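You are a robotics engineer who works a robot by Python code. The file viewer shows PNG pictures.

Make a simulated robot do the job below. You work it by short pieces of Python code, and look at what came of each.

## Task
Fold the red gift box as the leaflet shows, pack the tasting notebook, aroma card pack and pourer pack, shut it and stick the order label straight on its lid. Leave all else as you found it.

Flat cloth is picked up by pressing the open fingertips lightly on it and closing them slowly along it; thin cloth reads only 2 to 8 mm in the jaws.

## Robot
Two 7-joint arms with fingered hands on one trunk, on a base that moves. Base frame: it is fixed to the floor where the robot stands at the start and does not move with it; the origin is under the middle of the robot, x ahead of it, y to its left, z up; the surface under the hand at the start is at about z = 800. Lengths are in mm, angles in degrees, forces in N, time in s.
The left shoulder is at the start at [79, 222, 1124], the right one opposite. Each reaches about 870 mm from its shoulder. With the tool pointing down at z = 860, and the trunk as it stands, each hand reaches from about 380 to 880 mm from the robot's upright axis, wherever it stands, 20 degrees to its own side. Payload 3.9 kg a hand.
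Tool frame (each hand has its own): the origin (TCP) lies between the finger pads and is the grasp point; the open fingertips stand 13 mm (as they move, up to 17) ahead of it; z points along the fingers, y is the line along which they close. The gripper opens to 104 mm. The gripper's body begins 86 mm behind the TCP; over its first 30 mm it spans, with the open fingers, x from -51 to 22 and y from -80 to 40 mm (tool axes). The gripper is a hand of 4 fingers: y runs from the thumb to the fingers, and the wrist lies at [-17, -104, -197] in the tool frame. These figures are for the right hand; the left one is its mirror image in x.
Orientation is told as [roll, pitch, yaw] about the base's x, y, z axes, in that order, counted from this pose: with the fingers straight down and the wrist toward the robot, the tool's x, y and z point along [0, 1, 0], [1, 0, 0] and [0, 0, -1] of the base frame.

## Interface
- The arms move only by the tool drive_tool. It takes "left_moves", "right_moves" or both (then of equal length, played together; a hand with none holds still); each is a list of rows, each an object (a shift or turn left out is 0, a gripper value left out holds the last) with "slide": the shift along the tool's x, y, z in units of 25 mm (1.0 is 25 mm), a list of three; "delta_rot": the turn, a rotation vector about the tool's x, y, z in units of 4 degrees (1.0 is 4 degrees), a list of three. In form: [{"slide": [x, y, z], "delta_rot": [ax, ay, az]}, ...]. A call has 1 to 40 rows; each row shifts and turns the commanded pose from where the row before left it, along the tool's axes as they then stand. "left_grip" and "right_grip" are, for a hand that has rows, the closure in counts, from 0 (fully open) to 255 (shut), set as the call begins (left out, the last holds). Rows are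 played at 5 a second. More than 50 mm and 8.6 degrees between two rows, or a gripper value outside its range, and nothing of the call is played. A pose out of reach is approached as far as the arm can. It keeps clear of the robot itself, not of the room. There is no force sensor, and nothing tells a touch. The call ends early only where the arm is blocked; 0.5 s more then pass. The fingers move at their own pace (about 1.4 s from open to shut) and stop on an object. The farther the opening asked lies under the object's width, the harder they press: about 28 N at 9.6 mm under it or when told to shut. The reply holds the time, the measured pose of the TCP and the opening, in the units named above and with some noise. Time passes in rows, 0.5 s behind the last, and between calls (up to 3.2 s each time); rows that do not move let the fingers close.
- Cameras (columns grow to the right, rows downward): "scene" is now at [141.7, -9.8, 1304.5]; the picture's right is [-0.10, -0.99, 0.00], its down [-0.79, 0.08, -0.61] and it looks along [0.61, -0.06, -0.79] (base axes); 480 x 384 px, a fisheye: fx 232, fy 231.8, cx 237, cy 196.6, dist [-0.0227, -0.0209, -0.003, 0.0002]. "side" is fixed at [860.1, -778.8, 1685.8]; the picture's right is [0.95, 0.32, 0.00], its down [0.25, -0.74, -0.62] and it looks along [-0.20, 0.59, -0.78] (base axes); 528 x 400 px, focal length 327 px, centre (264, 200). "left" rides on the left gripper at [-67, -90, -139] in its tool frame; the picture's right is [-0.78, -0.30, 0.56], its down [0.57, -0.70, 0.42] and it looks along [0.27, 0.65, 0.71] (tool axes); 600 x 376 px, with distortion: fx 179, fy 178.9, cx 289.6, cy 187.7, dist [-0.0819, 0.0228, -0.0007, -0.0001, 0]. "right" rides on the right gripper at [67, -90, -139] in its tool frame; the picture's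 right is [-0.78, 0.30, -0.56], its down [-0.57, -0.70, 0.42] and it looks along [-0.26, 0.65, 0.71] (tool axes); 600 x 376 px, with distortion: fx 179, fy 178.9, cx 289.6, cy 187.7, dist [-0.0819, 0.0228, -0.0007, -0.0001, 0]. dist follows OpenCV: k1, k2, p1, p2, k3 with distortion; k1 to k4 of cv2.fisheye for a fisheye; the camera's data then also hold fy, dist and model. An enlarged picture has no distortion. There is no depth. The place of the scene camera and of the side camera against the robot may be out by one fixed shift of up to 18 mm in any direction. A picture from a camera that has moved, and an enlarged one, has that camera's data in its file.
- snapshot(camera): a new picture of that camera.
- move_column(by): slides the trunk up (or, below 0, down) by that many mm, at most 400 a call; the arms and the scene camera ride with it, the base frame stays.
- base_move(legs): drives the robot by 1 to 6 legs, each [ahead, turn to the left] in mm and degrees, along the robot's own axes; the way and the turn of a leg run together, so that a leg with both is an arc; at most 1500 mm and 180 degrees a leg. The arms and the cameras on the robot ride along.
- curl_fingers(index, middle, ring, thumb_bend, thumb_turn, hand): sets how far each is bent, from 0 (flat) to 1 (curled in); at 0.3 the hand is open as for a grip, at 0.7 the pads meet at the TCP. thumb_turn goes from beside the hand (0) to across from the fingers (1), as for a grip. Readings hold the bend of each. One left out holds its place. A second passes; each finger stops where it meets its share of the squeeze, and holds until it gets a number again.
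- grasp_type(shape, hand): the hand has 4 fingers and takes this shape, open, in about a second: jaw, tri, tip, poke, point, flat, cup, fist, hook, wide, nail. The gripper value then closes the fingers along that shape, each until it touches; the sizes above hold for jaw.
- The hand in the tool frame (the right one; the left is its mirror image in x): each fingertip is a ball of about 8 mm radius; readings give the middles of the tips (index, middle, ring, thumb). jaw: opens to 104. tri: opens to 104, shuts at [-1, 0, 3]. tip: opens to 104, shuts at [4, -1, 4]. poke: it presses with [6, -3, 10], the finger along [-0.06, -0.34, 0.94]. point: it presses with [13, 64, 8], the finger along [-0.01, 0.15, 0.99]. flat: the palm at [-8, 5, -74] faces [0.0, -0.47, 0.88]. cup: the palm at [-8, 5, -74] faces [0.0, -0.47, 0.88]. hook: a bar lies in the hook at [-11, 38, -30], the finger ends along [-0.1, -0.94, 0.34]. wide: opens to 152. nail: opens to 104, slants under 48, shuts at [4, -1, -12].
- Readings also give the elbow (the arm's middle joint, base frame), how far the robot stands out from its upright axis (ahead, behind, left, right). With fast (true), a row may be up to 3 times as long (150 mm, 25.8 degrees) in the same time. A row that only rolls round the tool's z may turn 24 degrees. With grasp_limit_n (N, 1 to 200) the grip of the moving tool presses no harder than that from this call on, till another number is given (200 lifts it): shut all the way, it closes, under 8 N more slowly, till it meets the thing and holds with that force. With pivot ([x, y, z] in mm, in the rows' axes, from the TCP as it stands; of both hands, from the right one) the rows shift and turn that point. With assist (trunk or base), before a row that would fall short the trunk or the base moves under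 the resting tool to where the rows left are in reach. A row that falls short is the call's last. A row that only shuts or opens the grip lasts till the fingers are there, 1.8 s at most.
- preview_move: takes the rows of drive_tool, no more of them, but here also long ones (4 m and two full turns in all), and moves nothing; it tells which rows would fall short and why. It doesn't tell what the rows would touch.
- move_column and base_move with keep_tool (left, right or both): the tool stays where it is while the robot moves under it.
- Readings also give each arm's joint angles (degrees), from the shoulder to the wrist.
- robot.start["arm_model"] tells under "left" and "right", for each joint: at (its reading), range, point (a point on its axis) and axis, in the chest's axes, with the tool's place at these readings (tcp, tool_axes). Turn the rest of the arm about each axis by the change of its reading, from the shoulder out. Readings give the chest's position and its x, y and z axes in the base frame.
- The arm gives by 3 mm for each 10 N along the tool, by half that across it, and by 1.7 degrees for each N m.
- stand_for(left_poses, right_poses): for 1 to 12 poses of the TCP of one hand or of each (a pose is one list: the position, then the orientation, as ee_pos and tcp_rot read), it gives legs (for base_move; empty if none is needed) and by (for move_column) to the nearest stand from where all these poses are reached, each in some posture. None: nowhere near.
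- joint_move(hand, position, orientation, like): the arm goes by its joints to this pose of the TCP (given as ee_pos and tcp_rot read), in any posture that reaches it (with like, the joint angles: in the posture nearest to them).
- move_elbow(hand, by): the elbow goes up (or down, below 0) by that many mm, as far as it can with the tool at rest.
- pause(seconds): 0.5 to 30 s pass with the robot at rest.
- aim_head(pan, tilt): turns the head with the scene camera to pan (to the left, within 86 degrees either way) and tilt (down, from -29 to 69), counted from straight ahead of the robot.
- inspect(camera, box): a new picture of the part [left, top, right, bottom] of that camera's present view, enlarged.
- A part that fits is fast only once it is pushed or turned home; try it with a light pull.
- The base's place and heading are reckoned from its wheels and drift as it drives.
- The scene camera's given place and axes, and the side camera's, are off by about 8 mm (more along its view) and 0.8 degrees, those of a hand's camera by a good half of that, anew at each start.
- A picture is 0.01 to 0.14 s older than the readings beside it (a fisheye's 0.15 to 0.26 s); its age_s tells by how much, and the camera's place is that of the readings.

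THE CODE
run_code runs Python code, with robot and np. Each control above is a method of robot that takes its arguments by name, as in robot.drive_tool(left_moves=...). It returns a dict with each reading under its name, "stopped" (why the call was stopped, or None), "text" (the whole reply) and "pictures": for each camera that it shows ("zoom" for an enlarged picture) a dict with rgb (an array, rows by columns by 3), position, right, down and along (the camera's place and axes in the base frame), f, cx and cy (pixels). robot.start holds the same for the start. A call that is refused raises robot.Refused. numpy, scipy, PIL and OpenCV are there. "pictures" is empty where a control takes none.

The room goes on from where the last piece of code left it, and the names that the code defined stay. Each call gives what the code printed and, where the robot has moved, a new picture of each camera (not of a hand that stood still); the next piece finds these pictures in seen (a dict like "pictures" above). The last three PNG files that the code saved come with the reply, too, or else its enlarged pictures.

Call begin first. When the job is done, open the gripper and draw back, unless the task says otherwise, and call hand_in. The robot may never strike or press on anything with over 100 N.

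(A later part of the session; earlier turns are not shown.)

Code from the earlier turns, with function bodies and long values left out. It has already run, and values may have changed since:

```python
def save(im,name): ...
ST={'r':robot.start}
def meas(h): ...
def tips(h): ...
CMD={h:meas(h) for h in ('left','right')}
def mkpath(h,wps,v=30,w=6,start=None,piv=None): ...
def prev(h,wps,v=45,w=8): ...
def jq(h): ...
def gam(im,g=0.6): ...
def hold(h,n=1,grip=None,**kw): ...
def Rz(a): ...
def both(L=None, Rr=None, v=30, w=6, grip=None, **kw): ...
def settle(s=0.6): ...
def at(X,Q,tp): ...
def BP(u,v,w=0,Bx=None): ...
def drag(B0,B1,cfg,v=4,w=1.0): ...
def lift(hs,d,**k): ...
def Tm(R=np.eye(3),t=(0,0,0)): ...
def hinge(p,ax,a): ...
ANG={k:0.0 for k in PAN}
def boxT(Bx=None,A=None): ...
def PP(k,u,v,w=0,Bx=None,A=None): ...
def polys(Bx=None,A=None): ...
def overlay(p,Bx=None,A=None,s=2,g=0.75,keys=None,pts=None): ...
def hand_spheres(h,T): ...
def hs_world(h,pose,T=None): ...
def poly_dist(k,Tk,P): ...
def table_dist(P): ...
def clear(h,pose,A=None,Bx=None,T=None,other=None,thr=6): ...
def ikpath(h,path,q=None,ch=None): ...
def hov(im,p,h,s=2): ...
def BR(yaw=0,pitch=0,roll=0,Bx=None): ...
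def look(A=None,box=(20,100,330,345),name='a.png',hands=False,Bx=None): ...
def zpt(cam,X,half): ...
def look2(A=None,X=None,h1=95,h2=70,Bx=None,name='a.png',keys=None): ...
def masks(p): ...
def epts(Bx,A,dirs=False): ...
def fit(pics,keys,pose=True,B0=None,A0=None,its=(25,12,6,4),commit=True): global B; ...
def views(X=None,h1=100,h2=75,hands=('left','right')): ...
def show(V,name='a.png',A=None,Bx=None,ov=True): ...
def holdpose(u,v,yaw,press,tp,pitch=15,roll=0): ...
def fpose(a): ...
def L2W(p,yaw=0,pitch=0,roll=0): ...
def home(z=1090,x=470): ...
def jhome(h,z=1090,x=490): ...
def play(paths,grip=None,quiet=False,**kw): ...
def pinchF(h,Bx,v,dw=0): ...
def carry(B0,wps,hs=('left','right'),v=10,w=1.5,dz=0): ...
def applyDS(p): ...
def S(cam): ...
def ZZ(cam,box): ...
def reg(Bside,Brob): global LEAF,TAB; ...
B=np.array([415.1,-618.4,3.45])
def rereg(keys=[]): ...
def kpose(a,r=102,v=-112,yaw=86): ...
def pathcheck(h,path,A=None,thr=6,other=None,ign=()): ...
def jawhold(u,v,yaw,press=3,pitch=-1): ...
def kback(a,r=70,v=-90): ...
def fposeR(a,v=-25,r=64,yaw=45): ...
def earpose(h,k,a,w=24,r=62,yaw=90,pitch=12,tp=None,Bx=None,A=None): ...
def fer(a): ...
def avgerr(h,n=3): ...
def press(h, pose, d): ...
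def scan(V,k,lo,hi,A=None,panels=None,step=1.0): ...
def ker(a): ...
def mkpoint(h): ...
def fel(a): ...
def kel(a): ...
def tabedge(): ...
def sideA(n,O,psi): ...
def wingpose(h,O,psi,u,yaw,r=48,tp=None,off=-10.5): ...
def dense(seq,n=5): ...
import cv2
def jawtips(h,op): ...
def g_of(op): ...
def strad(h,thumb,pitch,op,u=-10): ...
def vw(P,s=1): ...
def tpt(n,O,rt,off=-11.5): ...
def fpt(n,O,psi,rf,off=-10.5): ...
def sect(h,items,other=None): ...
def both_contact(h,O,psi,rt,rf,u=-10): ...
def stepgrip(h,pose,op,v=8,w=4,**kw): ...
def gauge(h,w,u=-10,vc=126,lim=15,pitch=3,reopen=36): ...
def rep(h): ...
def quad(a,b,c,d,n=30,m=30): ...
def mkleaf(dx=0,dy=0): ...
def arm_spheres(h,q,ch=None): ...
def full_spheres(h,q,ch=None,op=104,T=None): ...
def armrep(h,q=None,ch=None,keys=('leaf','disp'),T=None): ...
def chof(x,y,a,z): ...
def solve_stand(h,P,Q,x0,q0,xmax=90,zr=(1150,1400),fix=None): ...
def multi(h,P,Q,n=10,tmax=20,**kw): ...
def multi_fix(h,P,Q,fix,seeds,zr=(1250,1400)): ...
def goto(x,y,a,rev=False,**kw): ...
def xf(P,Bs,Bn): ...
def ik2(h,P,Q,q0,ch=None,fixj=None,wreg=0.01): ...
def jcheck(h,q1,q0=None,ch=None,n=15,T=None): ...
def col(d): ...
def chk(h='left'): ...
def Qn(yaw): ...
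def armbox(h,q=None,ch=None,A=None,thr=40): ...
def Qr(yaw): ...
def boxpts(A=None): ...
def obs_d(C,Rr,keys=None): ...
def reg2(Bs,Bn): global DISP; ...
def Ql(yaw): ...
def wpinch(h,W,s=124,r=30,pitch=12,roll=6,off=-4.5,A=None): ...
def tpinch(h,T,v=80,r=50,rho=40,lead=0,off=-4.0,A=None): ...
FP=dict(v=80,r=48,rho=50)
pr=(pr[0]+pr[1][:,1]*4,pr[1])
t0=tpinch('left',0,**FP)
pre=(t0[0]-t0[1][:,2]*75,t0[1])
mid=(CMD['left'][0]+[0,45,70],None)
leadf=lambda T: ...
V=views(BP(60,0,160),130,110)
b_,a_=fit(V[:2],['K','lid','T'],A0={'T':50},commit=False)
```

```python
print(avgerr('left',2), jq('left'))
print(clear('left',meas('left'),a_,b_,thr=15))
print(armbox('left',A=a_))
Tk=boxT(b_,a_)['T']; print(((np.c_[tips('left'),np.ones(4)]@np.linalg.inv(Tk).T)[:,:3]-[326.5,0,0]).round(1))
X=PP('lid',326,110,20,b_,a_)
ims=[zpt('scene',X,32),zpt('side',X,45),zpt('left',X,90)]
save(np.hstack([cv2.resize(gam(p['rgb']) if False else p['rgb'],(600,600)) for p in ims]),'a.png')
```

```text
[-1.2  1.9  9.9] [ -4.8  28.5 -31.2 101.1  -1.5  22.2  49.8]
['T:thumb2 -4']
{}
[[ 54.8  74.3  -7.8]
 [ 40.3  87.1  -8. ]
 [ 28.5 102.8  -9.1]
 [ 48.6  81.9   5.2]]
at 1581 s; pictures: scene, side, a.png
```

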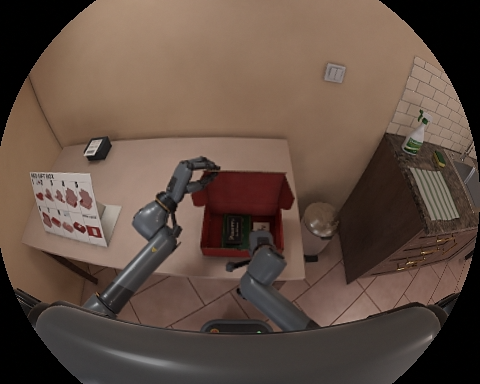

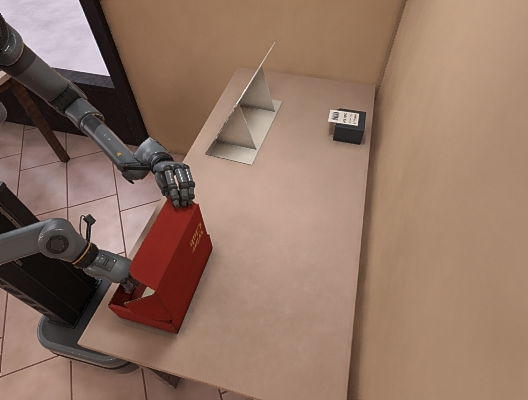

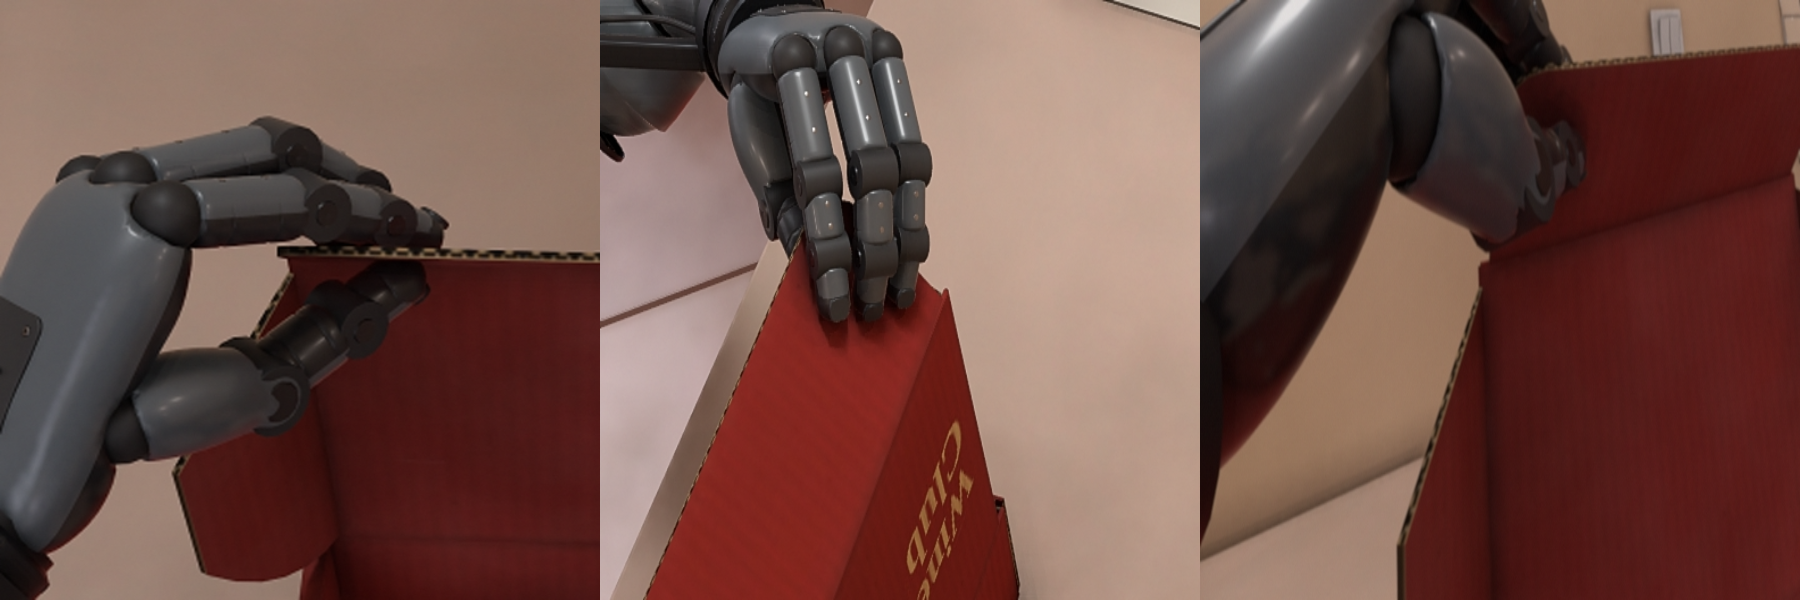

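```python
leadf=lambda T: np.interp(T,[0,10,35,55,70,100,130],[0,10,10,-5,-8,-15,-25])
for Ts in ((70,75),(80,85)):
    play({'left':mkpath('left',[tpinch('left',T,lead=leadf(T),**FP) for T in Ts],v=5,w=5)})
V=views(BP(60,0,160),130,110); b_,a_=fit(V[:2],['K','lid','T'],A0={'T':65},commit=False); show(V,A=a_,Bx=b_); print(ST['r']['left_fingertips'])
print(clear('left',meas('left'),a_,b_,thr=15),armbox('left',A=a_))
```

```text
left pos [ 522.3 -400.2 1074.2] rpy [-50.1 -64.    3.7] err [-2.5  2.1 10.1] rot err [ 0.  -1.2 -0. ]
left pos [ 519.7 -400.7 1063.4] rpy [-50.4 -71.8   3.9] err [-2.6  1.7  7.5] rot err [-0.  -1.3 -0.1]
B [482.4, -487.2, 4.0] {'K': (87.6, 0.3), 'lid': (1.4, 0.4), 'T': (68.7, 0.9)} n [243, 201] med 0.47
[[-7.0, 9.1, 5.3], [12.0, 8.0, 3.6], [29.4, 6.9, 1.8], [-1.4, -5.1, 2.3]]
['T:thumb2 -4'] {}
at 1583 s; pictures: scene, left, side, a.png
```

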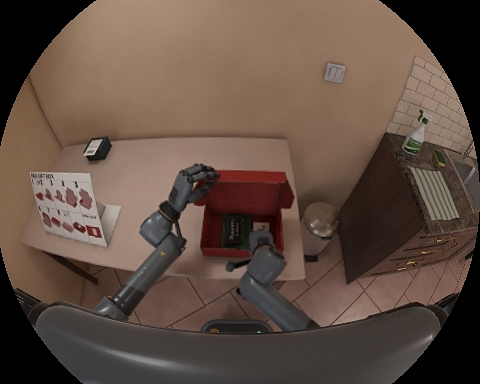

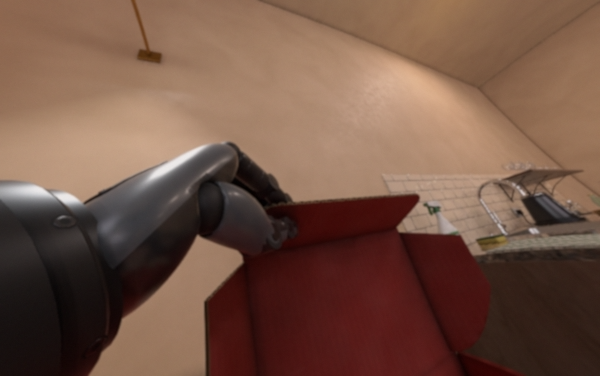

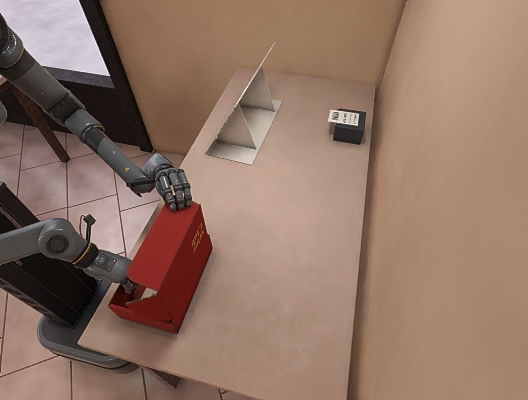

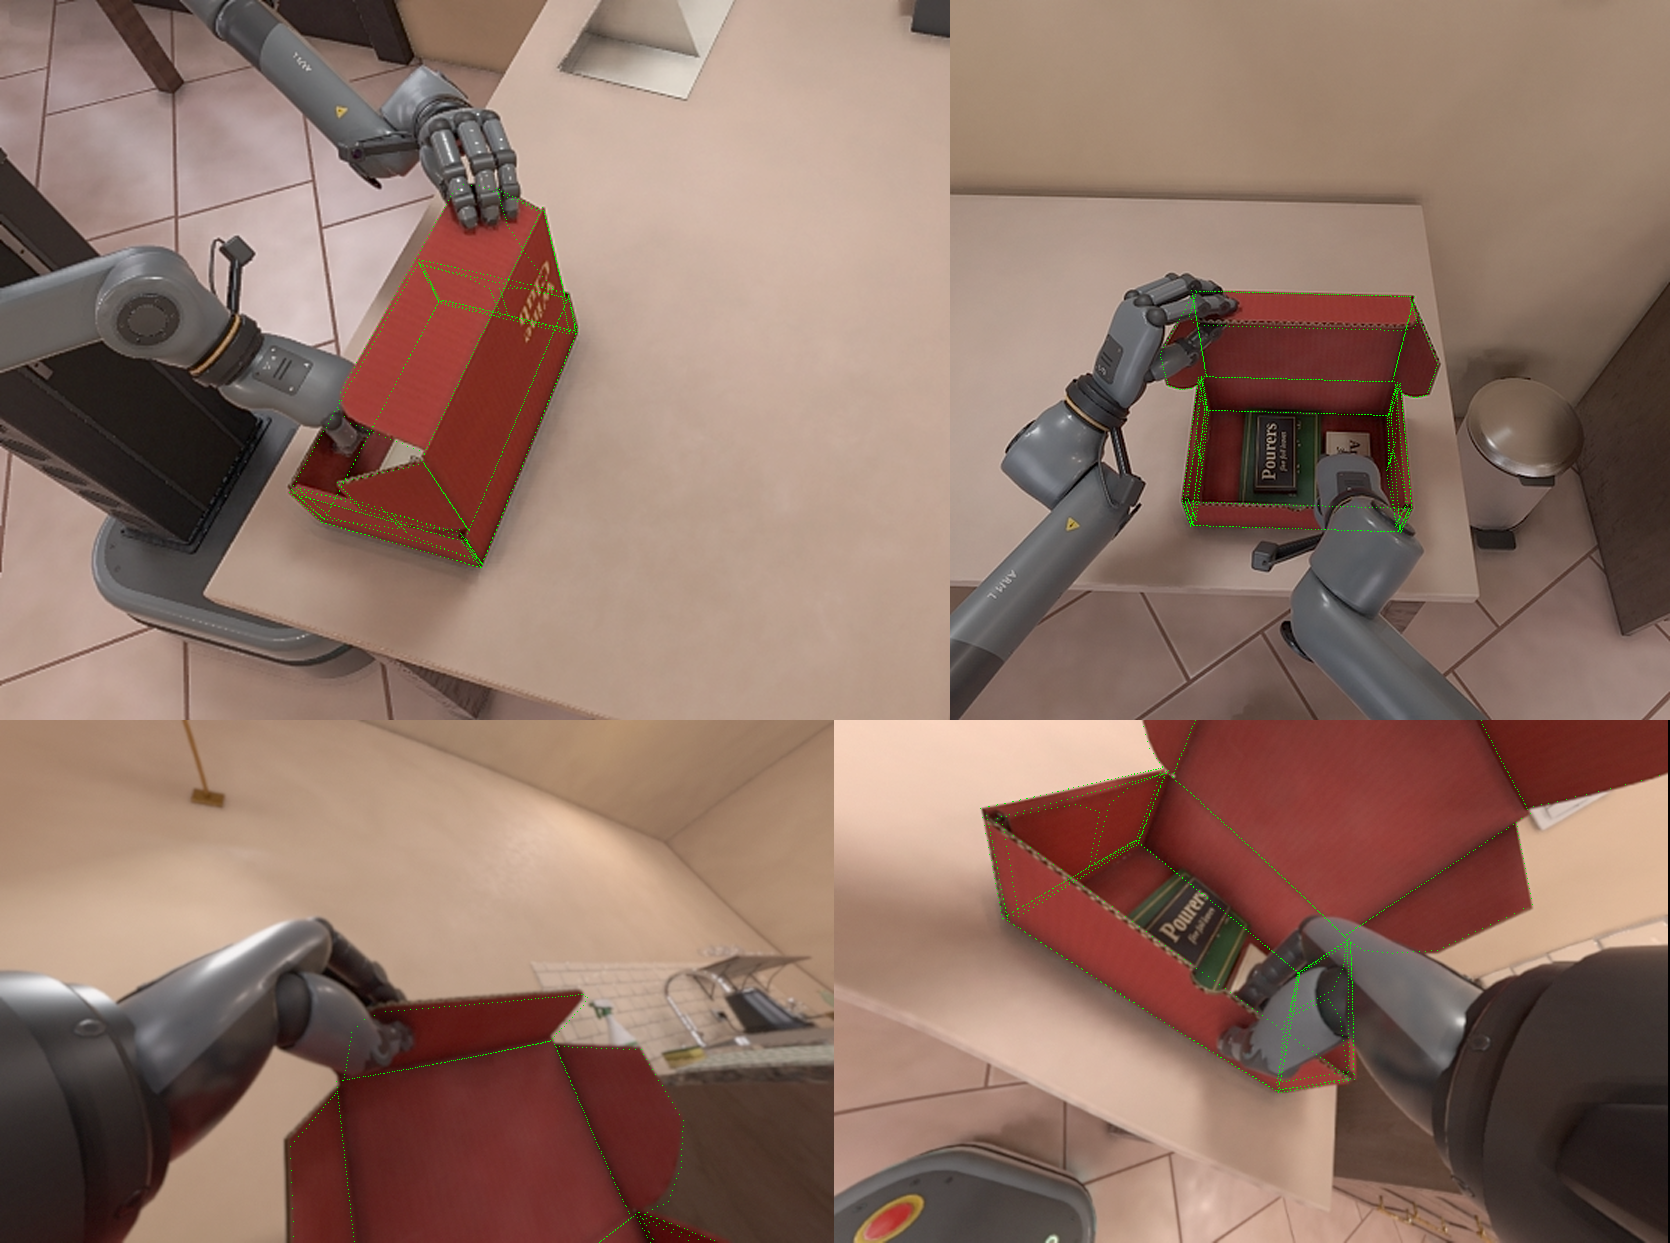

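```python
q=jq('left')
oth=hs_world('right',meas('right'))
for T in (95,105,115,120):
    t=tpinch('left',T,lead=leadf(T),**FP); t=(t[0]+[-2,2,6],t[1]); q,e=ik2('left',*t,q)
    print(T,clear('left',t,{'T':T-15},other=oth,thr=15),armbox('left',q,A={'T':T-15}),q.round(0))
play({'left':mkpath('left',[tpinch('left',T,lead=leadf(T),**FP) for T in (90,95,100,105,110)],v=5,w=5)})
V=views(BP(60,0,160),130,110); b_,a_=fit(V[:2],['K','lid','T'],A0={'T':95},commit=False); show(V,A=a_,Bx=b_); print(ST['r']['left_fingertips'])
print(clear('left',meas('left'),a_,b_,thr=15),armbox('left',A=a_))
```

```text
95 ['T:ring3 -5'] {} [ -2.  20. -30.  81.  -5.  52.  35.]
105 ['T:ring3 -6'] {'F': ('wr', 29), 'FEL': ('wr', 30), 'OL': ('wr', 26), 'SL': ('wr', 28), 'IL': ('wr', 33)} [  2.  18. -31.  73.  -4.  62.  30.]
115 ['T:ring3 -7'] {'F': ('wr', 16), 'FEL': ('wr', 16), 'OL': ('wr', 12), 'SL': ('wr', 14), 'IL': ('wr', 20)} [  6.  16. -32.  64.  -4.  72.  25.]
120 ['T:ring3 -8'] {'F': ('wr', 12), 'FEL': ('wr', 11), 'OL': ('wr', 8), 'SL': ('wr', 10), 'IL': ('wr', 16)} [  9.  15. -32.  59.  -4.  77.  22.]
left pos [ 520.3 -400.  1042.9] rpy [ -3.8 -89.9 -42.6] err [-2.3  2.4  8.2] rot err [ 0.2 -1.3 -0. ]
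B [482.4, -487.1, 4.0] {'K': (88.0, 0.3), 'lid': (-0.6, 0.4), 'T': (94.4, 0.7)} n [250, 185] med 0.47
[[-7.2, 8.1, 4.1], [10.6, 9.4, 3.4], [30.3, 8.8, 1.7], [-0.4, -5.0, 2.3]]
['T:thumb2 -4'] {'F': ('wr', 20), 'FEL': ('wr', 21), 'OL': ('wr', 17), 'SL': ('wr', 19), 'IL': ('wr', 25)}
at 1584 s; pictures: scene, left, side, a.png
```

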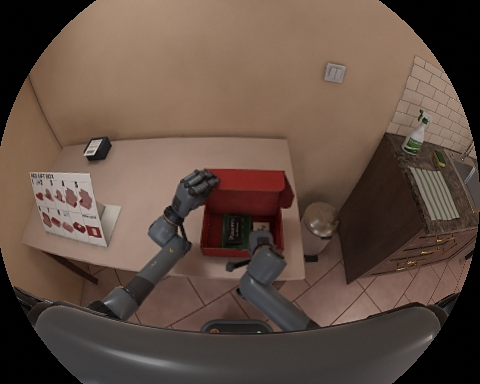

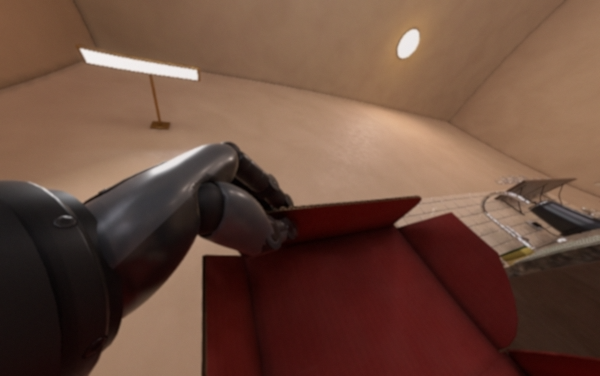

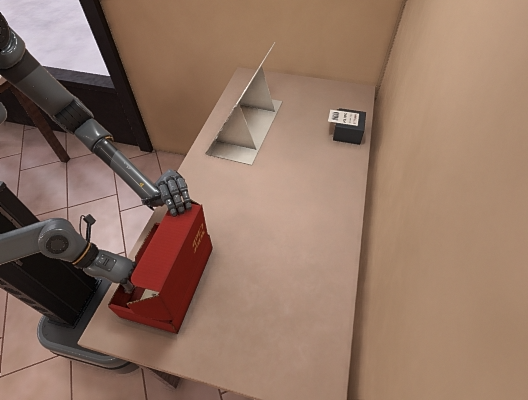

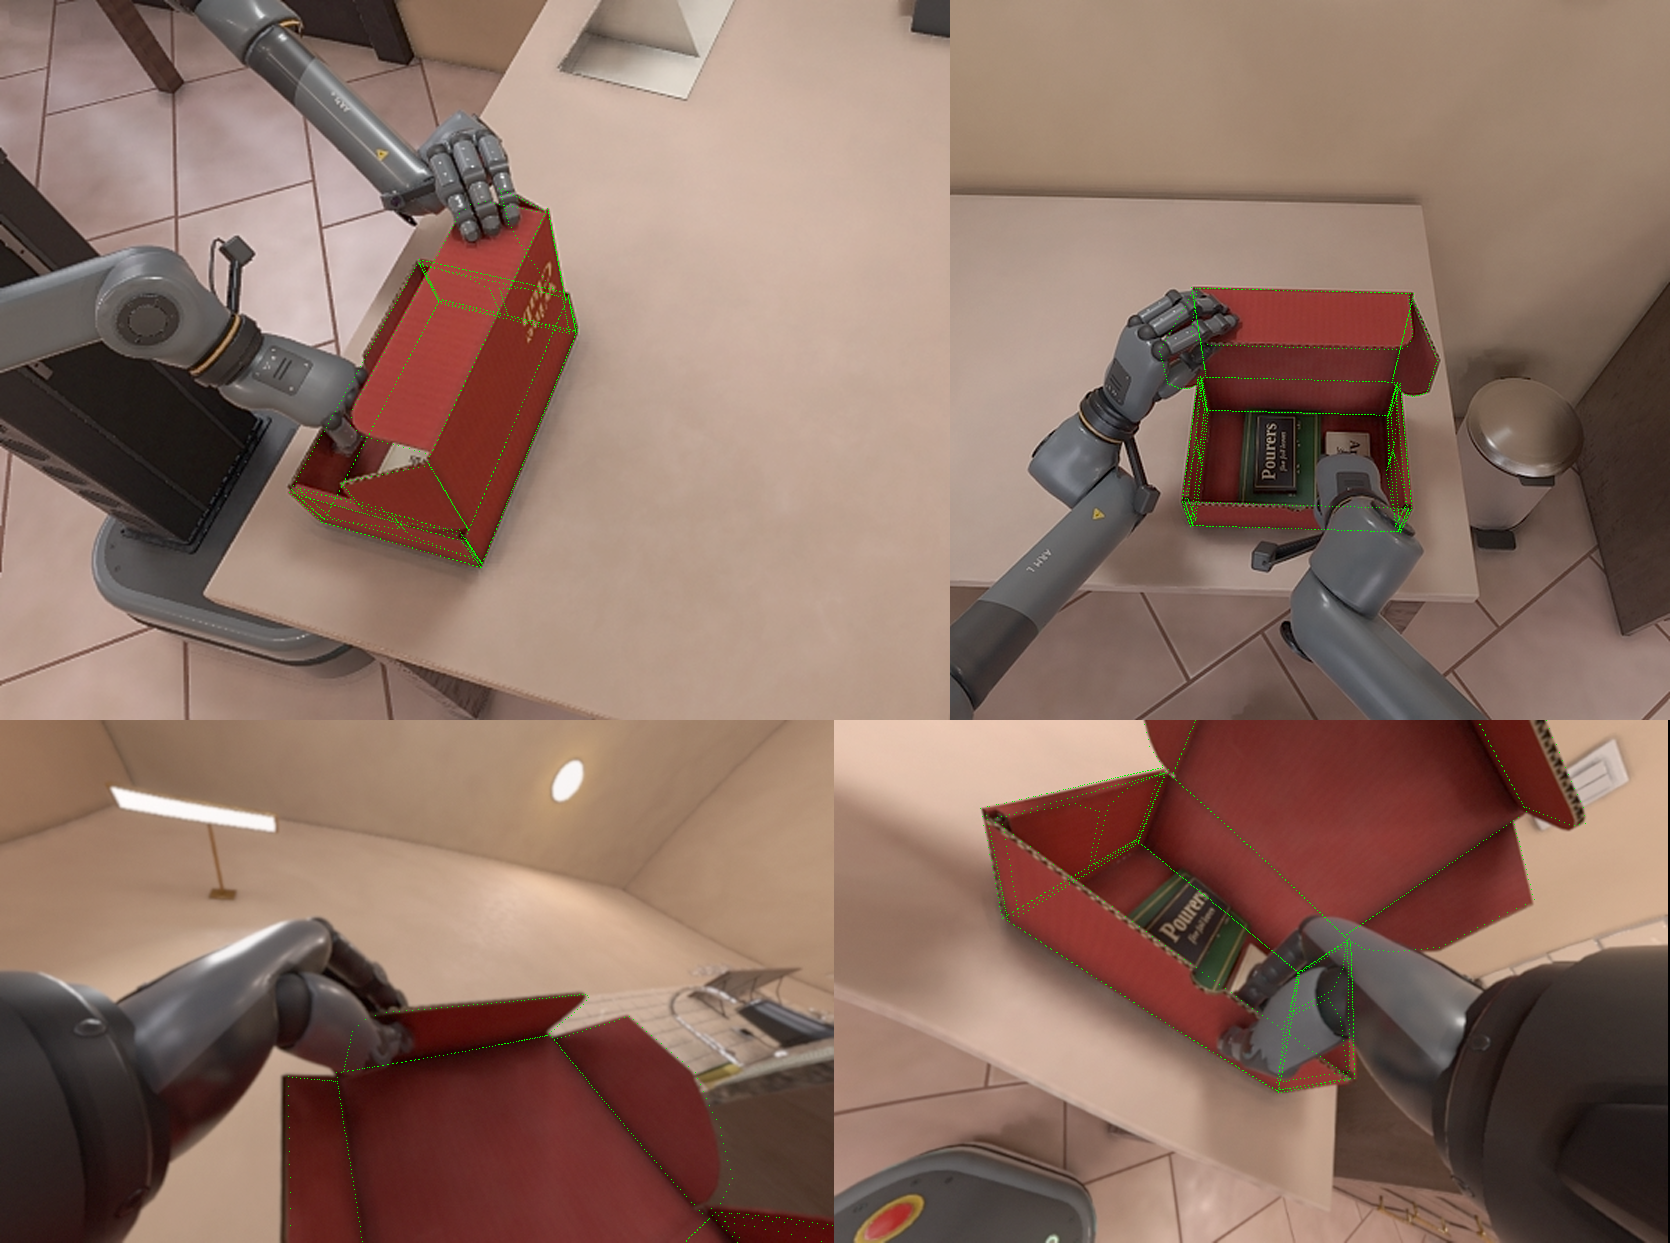

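```python
play({'left':mkpath('left',[tpinch('left',T,lead=91.7-T,**FP) for T in (115,120)],v=4,w=5)})
V=views(BP(60,0,160),130,110); b_,a_=fit(V[:2],['K','lid','T'],A0={'T':104},commit=False)
print(clear('left',meas('left'),a_,b_,thr=15),armbox('left',A=a_))
play({'left':mkpath('left',[tpinch('left',T,lead=min(91.7-T,-3),**FP) for T in (110,100,90,85,80)],v=6,w=5)})
V=views(BP(60,0,160),130,110); b_,a_=fit(V[:2],['K','lid','T'],A0={'T':80},commit=False); show(V,A=a_,Bx=b_); print(ST['r']['left_fingertips'])
```

```text
left pos [ 522.1 -400.  1035.8] rpy [ 114.3  -89.4 -160.3] err [-3.6  2.2  8.8] rot err [ 0.3 -1.9  0.3]
B [482.2, -487.2, 4.0] {'K': (87.9, 0.3), 'lid': (-1.3, 0.4), 'T': (105.8, 0.6)} n [253, 188] med 0.48
['T:thumb2 -5'] {'F': ('wr', 17), 'FEL': ('wr', 16), 'OL': ('wr', 13), 'SL': ('wr', 15), 'IL': ('wr', 21)}
left pos [ 520.9 -401.  1063. ] rpy [-49.3 -74.4   2.7] err [-1.9  1.4  3. ] rot err [ 0.2 -0.4 -0.3]
B [482.2, -487.6, 4.0] {'K': (88.0, 0.2), 'lid': (-0.1, 0.4), 'T': (60.3, 0.8)} n [266, 195] med 0.55
[[-7.4, 8.1, 5.2], [10.8, 7.1, 4.1], [29.8, 5.6, -0.6], [-1.6, -4.7, 2.3]]
at 1587 s; pictures: scene, left, side, a.png
```

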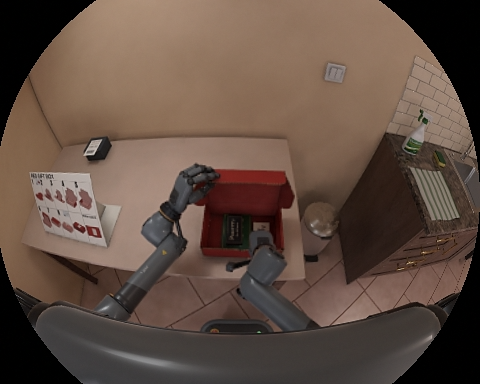

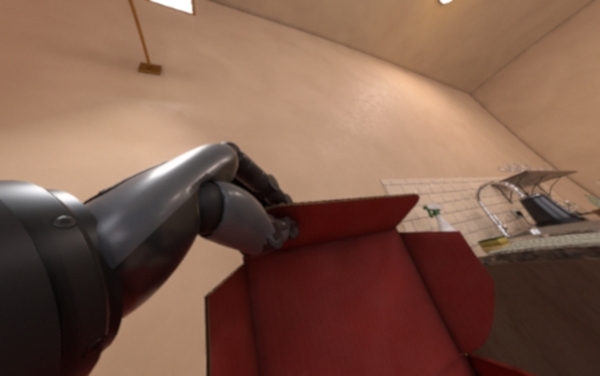

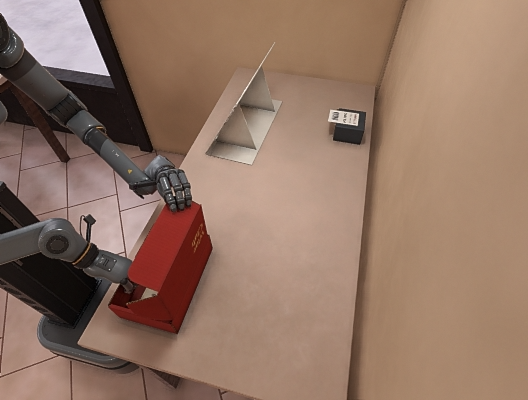

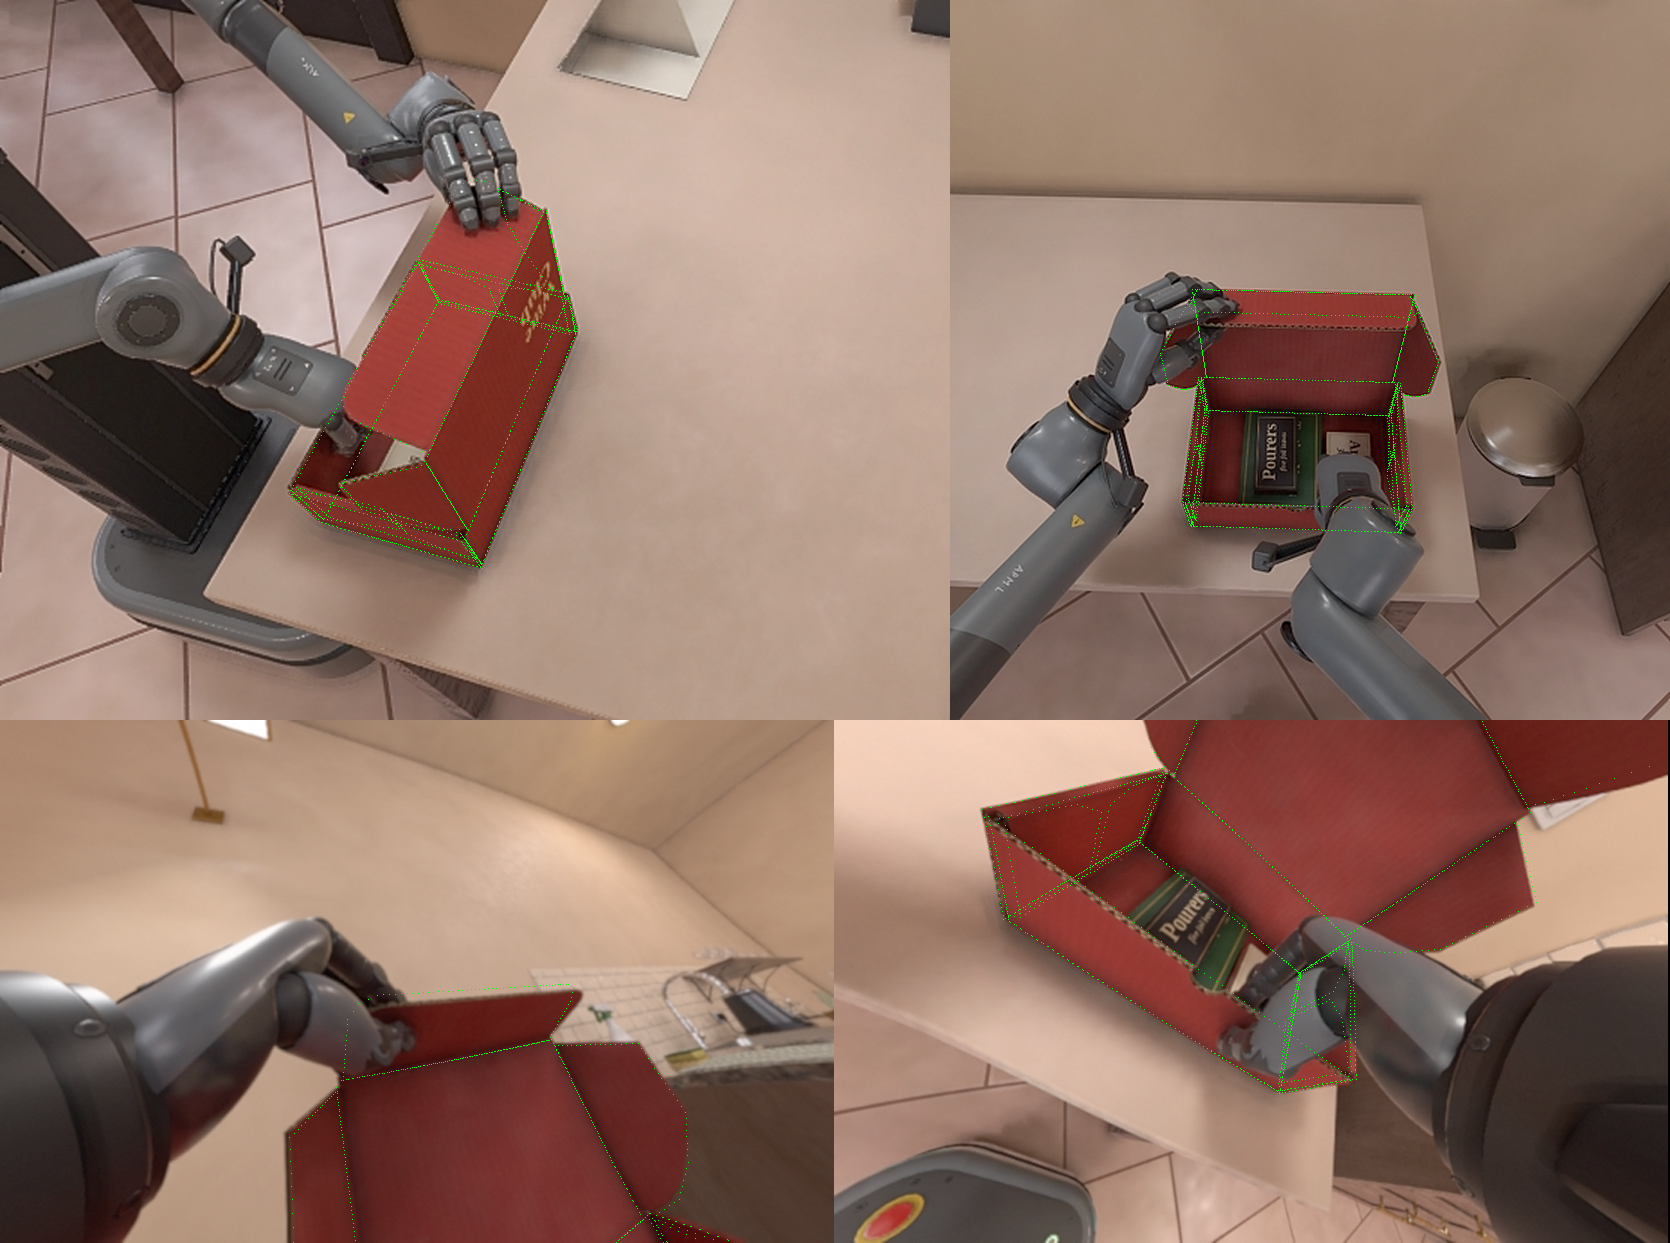

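```python
play({'left':[CMD['left']]*3,'right':[CMD['right']]*3},grip={'left':g_of(28),'right':g_of(30)})
pL,QL=CMD['left']
play({'left':mkpath('left',[(pL-QL[:,2]*75+[0,0,10],None)],v=12),'right':mkpath('right',[(CMD['right'][0]+[0,0,55],None),(CMD['right'][0]+[0,-60,90],None)],v=15)})
V=views(BP(60,0,160),130,110); fit(V[:2],['K','lid','WR','WL'],A0={'T':76}); ANG['T']=76; show(V)
```

```text
left pos [ 522.2 -401.8 1061.1] rpy [-49.9 -74.    3.5] err [-0.6  0.6  1.1] rot err [ 0.  -0.  -0.1]
right pos [ 402.3 -533.1  851.9] rpy [ 0.  -0.9  3.5] err [-0.8 -0.1  0.3] rot err [-0.   0.2 -0.1]
left pos [ 471.6 -346.9 1084.5] rpy [-49.9 -74.    3.5] err [-1.3  1.1  1.2] rot err [ 0.  -0.  -0.1]
right pos [ 402.5 -593.4  942.3] rpy [ 0.2 -1.   3.5] err [-0.6 -0.4  0.7] rot err [ 0.2  0.1 -0.1]
B [482.1, -487.6, 4.0] {'K': (87.8, 0.2), 'lid': (0.2, 0.3), 'WR': (70.8, 0.4), 'WL': (65.6, 0.4)} n [284, 196] med 0.59
at 1591 s; pictures: scene, right, left, side, a.png
```

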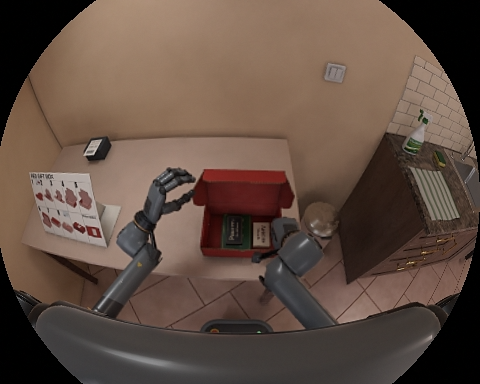

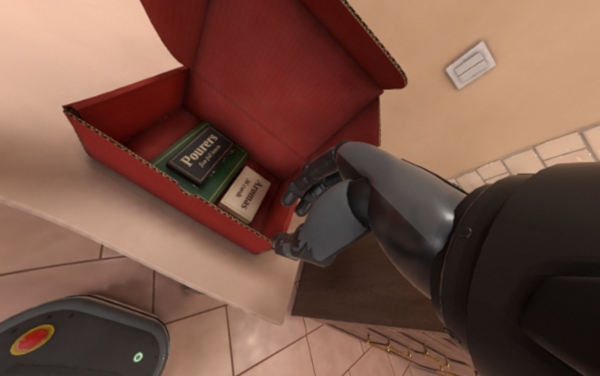

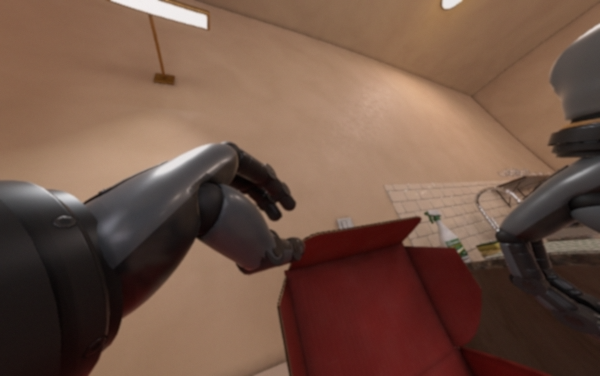

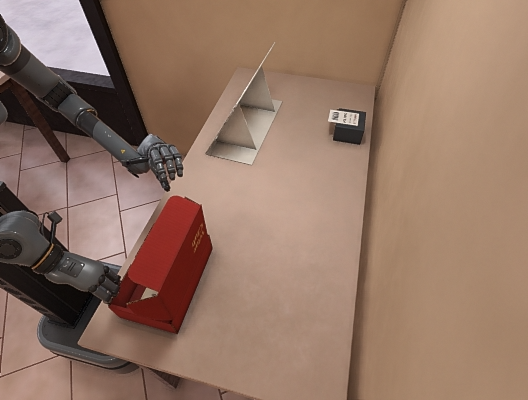

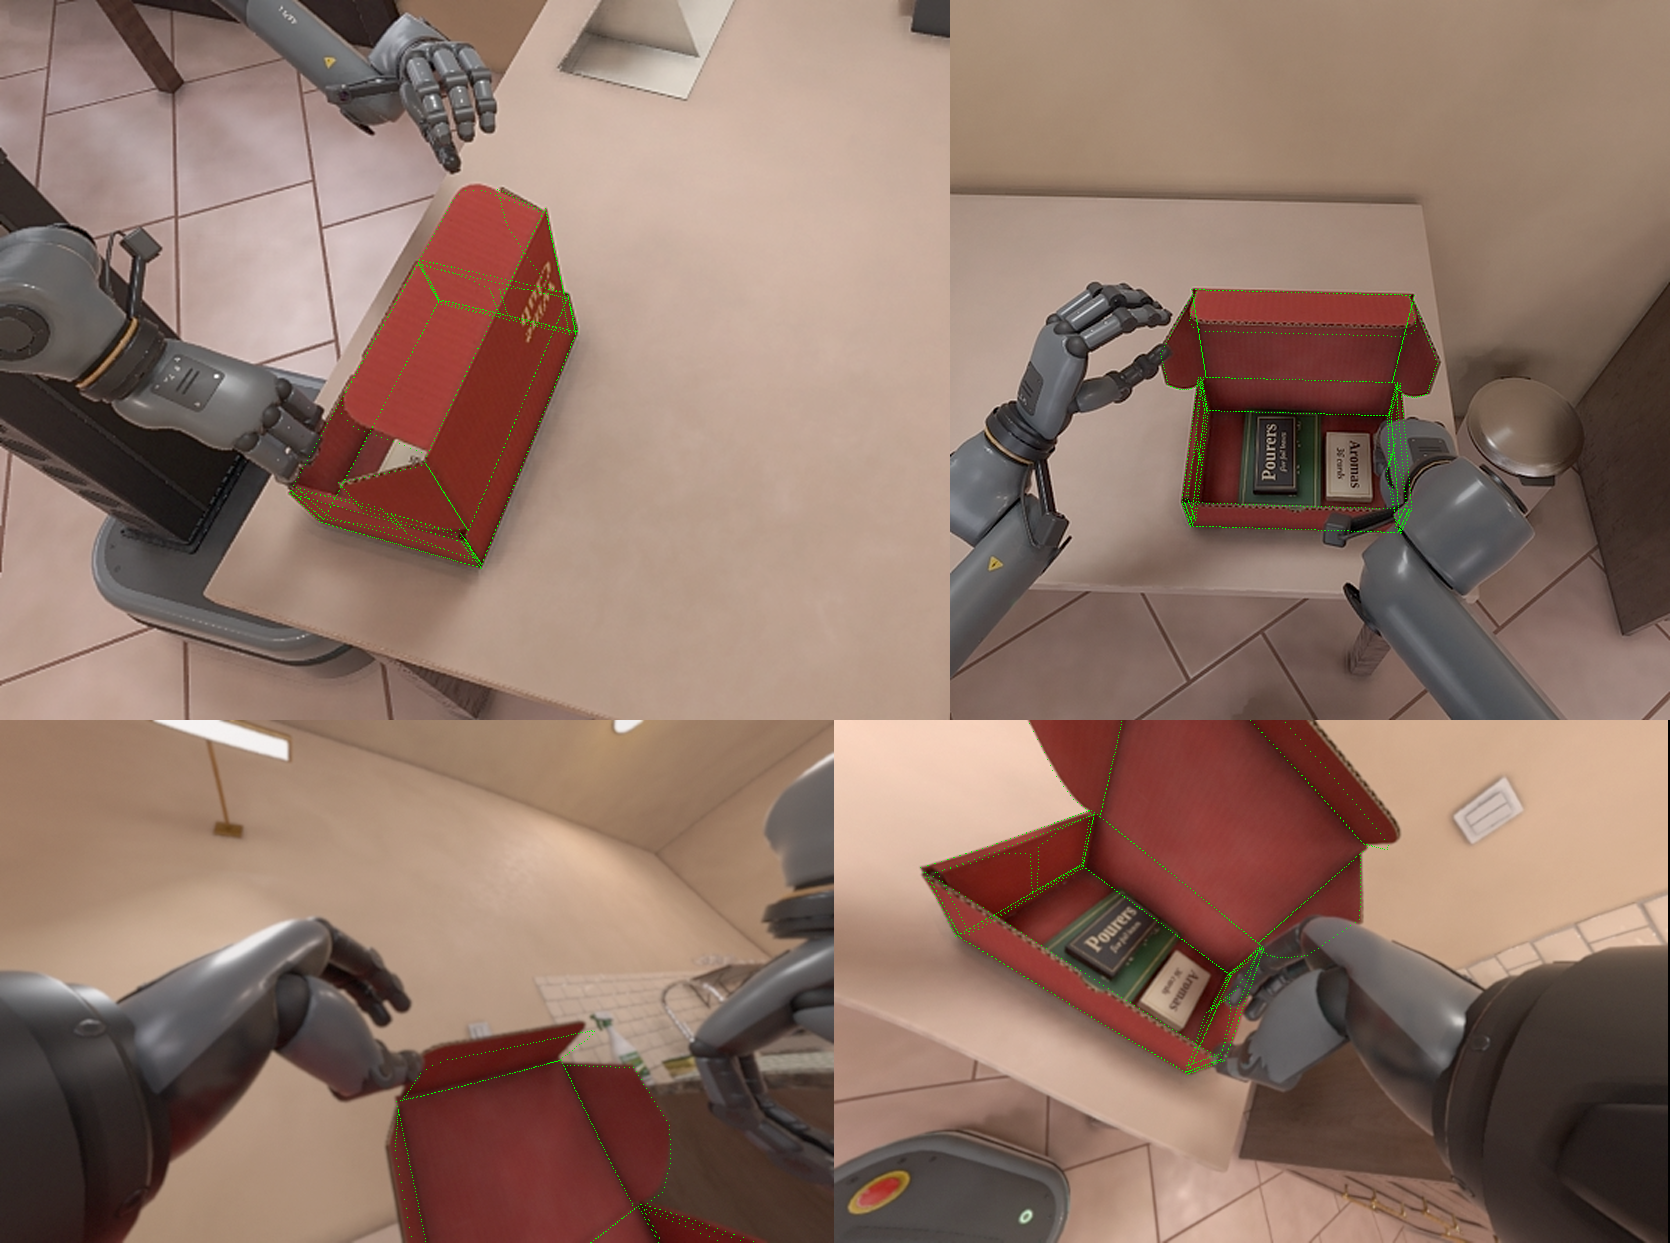

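```python
ANG['T']=68
TS=jawtips('right',0)
def wpush(h,W,th=None,s=120,d=42,roll=52,pitch=-10,yaw=0,extra=0,Bx=None):
    n='WL' if h=='left' else 'WR'; sg=1 if h=='left' else -1
    a={n:W}
    if th is not None: a['lid']=th-(ANG['K']-90)
    X=PP(n,163+s,sg*(120+d),-10-0+extra,Bx,a)
    Q=BR(sg*yaw,pitch,-sg*roll,Bx)
    return at(X,Q,jawtips(h,0)[0]),Q
for h in ('left','right'):
    n='WL' if h=='left' else 'WR'; q=jq(h)
    for W,th in ((55,-2),(70,-2),(94,-2),(94,20),(94,40),(94,55),(94,60)):
        t=wpush(h,W,th); A={n:max(W,ANG[n]),'lid':th+2.2}; q,e=ik2(h,*t,q)
        print(h,W,th,t[0].round(0),clear(h,t,A,T=jawtips(h,0),thr=10),armbox(h,q,A=A,thr=25),q.round(0),round(e,1))
```

```text
left 55 -2 [ 525. -324.  998.] ['WL:thumb2 5'] {} [ 13.  62. -52. 104.  24.   3.  83.] 0.0
left 70 -2 [ 518. -333.  998.] ['WL:thumb2 -1'] {} [ 11.  61. -50. 105.  23.   1.  83.] 0.0
left 94 -2 [ 513. -351.  998.] ['WL:index3 0'] {} [  9.  58. -49. 107.  21.  -1.  82.] 0.0
left 94 20 [ 470. -354.  975.] ['WL:index3 0'] {} [ -0.  56. -45. 110.  17.  -0.  79.] 0.0
left 94 40 [ 442. -356.  942.] ['WL:index3 0'] {} [ -6.  53. -45. 107.  15.   3.  75.] 0.0
left 94 55 [ 429. -356.  911.] ['WL:index3 0'] {} [ -7.  50. -46. 103.  14.   6.  73.] 0.0
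left 94 60 [ 426. -357.  900.] ['FEL:middle3 9', 'OL:middle3 2', 'SL:middle3 2', 'IL:thumb2 7', 'WL:index3 0'] {} [ -7.  49. -46. 101.  14.   7.  72.] 0.0
right 55 -2 [ 547. -643.  998.] [] {} [ -7.  13.   3. 109.  64. -54.   3.] 0.0
right 70 -2 [ 539. -635.  998.] ['WR:thumb2 -0'] {} [ -8.  12.   2. 111.  63. -54.   4.] 0.0
right 94 -2 [ 532. -619.  998.] ['WR:index3 0'] {} [-10.  11.  -0. 113.  60. -53.   5.] 0.0
right 94 20 [ 489. -622.  975.] ['WR:index3 0'] {} [-18.  10.  -1. 116.  62. -51.  -0.] 0.0
right 94 40 [ 460. -624.  942.] ['WR:index3 0'] {} [-22.   9.  -1. 114.  66. -49.  -8.] 0.0
right 94 55 [ 448. -625.  911.] ['WR:index3 0'] {} [-23.   9.  -1. 110.  70. -47. -14.] 0.0
right 94 60 [ 445. -625.  900.] ['OR:middle3 2', 'SR:middle3 2', 'IR:thumb2 7', 'WR:index3 0'] {} [-23.   9.  -1. 108.  72. -47. -17.] 0.0
at 1591 s; pictures: none, as the robot has not moved
```

```python
WP=dict(pitch=4,roll=52)
th0=ANG['lid']+ANG['K']-90
tL=wpush('left',50,th0,**WP); tR=wpush('right',55,th0,**WP)
bv=Rz(B[2])[:,1]
wl=[(CMD['left'][0]+bv*60,None),(tL[0]+bv*50+[0,0,20],tL[1]),tL]
wr=[(CMD['right'][0]-bv*70+[0,0,30],None),(tR[0]-bv*50+[0,0,10],tR[1]),tR]
pl=mkpath('left',wl,v=20,w=6); pr_=mkpath('right',wr,v=20,w=6)
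pathcheck('left',pl,thr=15); pathcheck('right',pr_,thr=15)
prev('left',wl); prev('right',wr)
```

```text
left n 19 {'WL:thumb2': (2.0, 18)}
right n 16 {'WR:thumb2': (5.0, 15)}
every row is in reach
left fingertips at the last pose, as now bent (base frame): [[550.0, -327.0, 1004.0], [547.0, -315.0, 989.0], [546.0, -300.0, 975.0], [504.0, -324.0, 1001.0]]
every row is in reach
right fingertips at the last pose, as now bent (base frame): [[568.0, -634.0, 1002.0], [568.0, -646.0, 986.0], [569.0, -661.0, 972.0], [522.0, -643.0, 999.0]]
at 1591 s; pictures: scene, side
```

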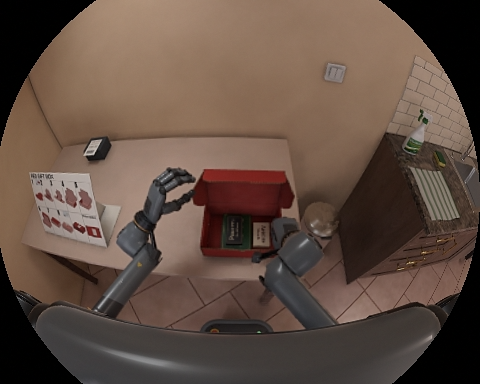

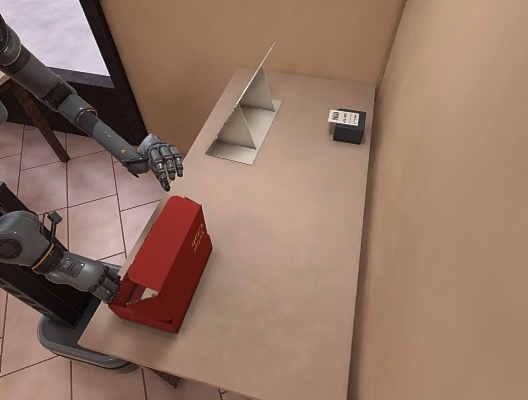

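```python
play({'left':mkpath('left',wl[:1],v=20),'right':mkpath('right',wr[:1],v=20)})
play({'left':mkpath('left',wl[1:2],v=20),'right':mkpath('right',wr[1:2],v=20)},grip={'left':255,'right':255},grasp_limit_n=40)
both(tL,tR,v=10)
eL,eR=avgerr('left',2),avgerr('right',2); print(eL,eR,ST['r']['left_fingertips'],ST['r']['right_fingertips'],jq('left'),jq('right'))
V=views(BP(60,0,130),130,110); fit(V[:2],['K','lid','WR','WL'],commit=False); show(V)
```

```text
left pos [ 469.2 -286.  1085. ] rpy [-49.9 -74.1   3.5] err [0.5 2.2 1.7] rot err [ 0.  -0.1 -0.1]
right pos [ 408.8 -664.   971. ] rpy [ 0.1 -0.9  3.6] err [ 0.9 -1.2 -0.6] rot err [ 0.1  0.2 -0. ]
left pos [ 523.3 -268.9 1022.2] rpy [-51.8   4.1   4.3] err [-0.1  3.2  2.4] rot err [0.2 0.1 0.3]
right pos [ 550.4 -694.6 1009.5] rpy [52.2  4.2  4.2] err [ 0.6 -1.5 -0.4] rot err [0.2 0.2 0.2]
left pos [ 526.4 -318.9 1000.4] rpy [-51.8   4.    4.2] err [-0.5  3.1  0.6] rot err [0.2 0.  0.2]
right pos [ 545.5 -643.3  997.2] rpy [52.2  4.2  4.2] err [-0.8 -0.  -2.7] rot err [0.2 0.2 0.2]
[-0.8  3.1  0.6] [-1.  -0.4 -2.5] [[-6.5, 2.9, 3.8], [10.4, 1.5, 2.5], [29.7, 4.1, 0.1], [1.3, -3.7, 0.1]] [[7.2, 4.2, 3.6], [-11.1, 3.3, 3.4], [-30.4, 3.7, -0.3], [-1.9, -2.5, 1.1]] [ 33.4  71.  -74.  102.1  15.5   4.4 113.9] [ -3.2  26.5  -4.6 108.1  63.7 -55.1  24.3]
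B [482.4, -487.6, 4.0] {'K': (87.6, 0.2), 'lid': (0.5, 0.3), 'WR': (70.7, 0.3), 'WL': (65.8, 0.3)} n [264, 269] med 0.53
at 1599 s; pictures: scene, right, left, side, a.png
```

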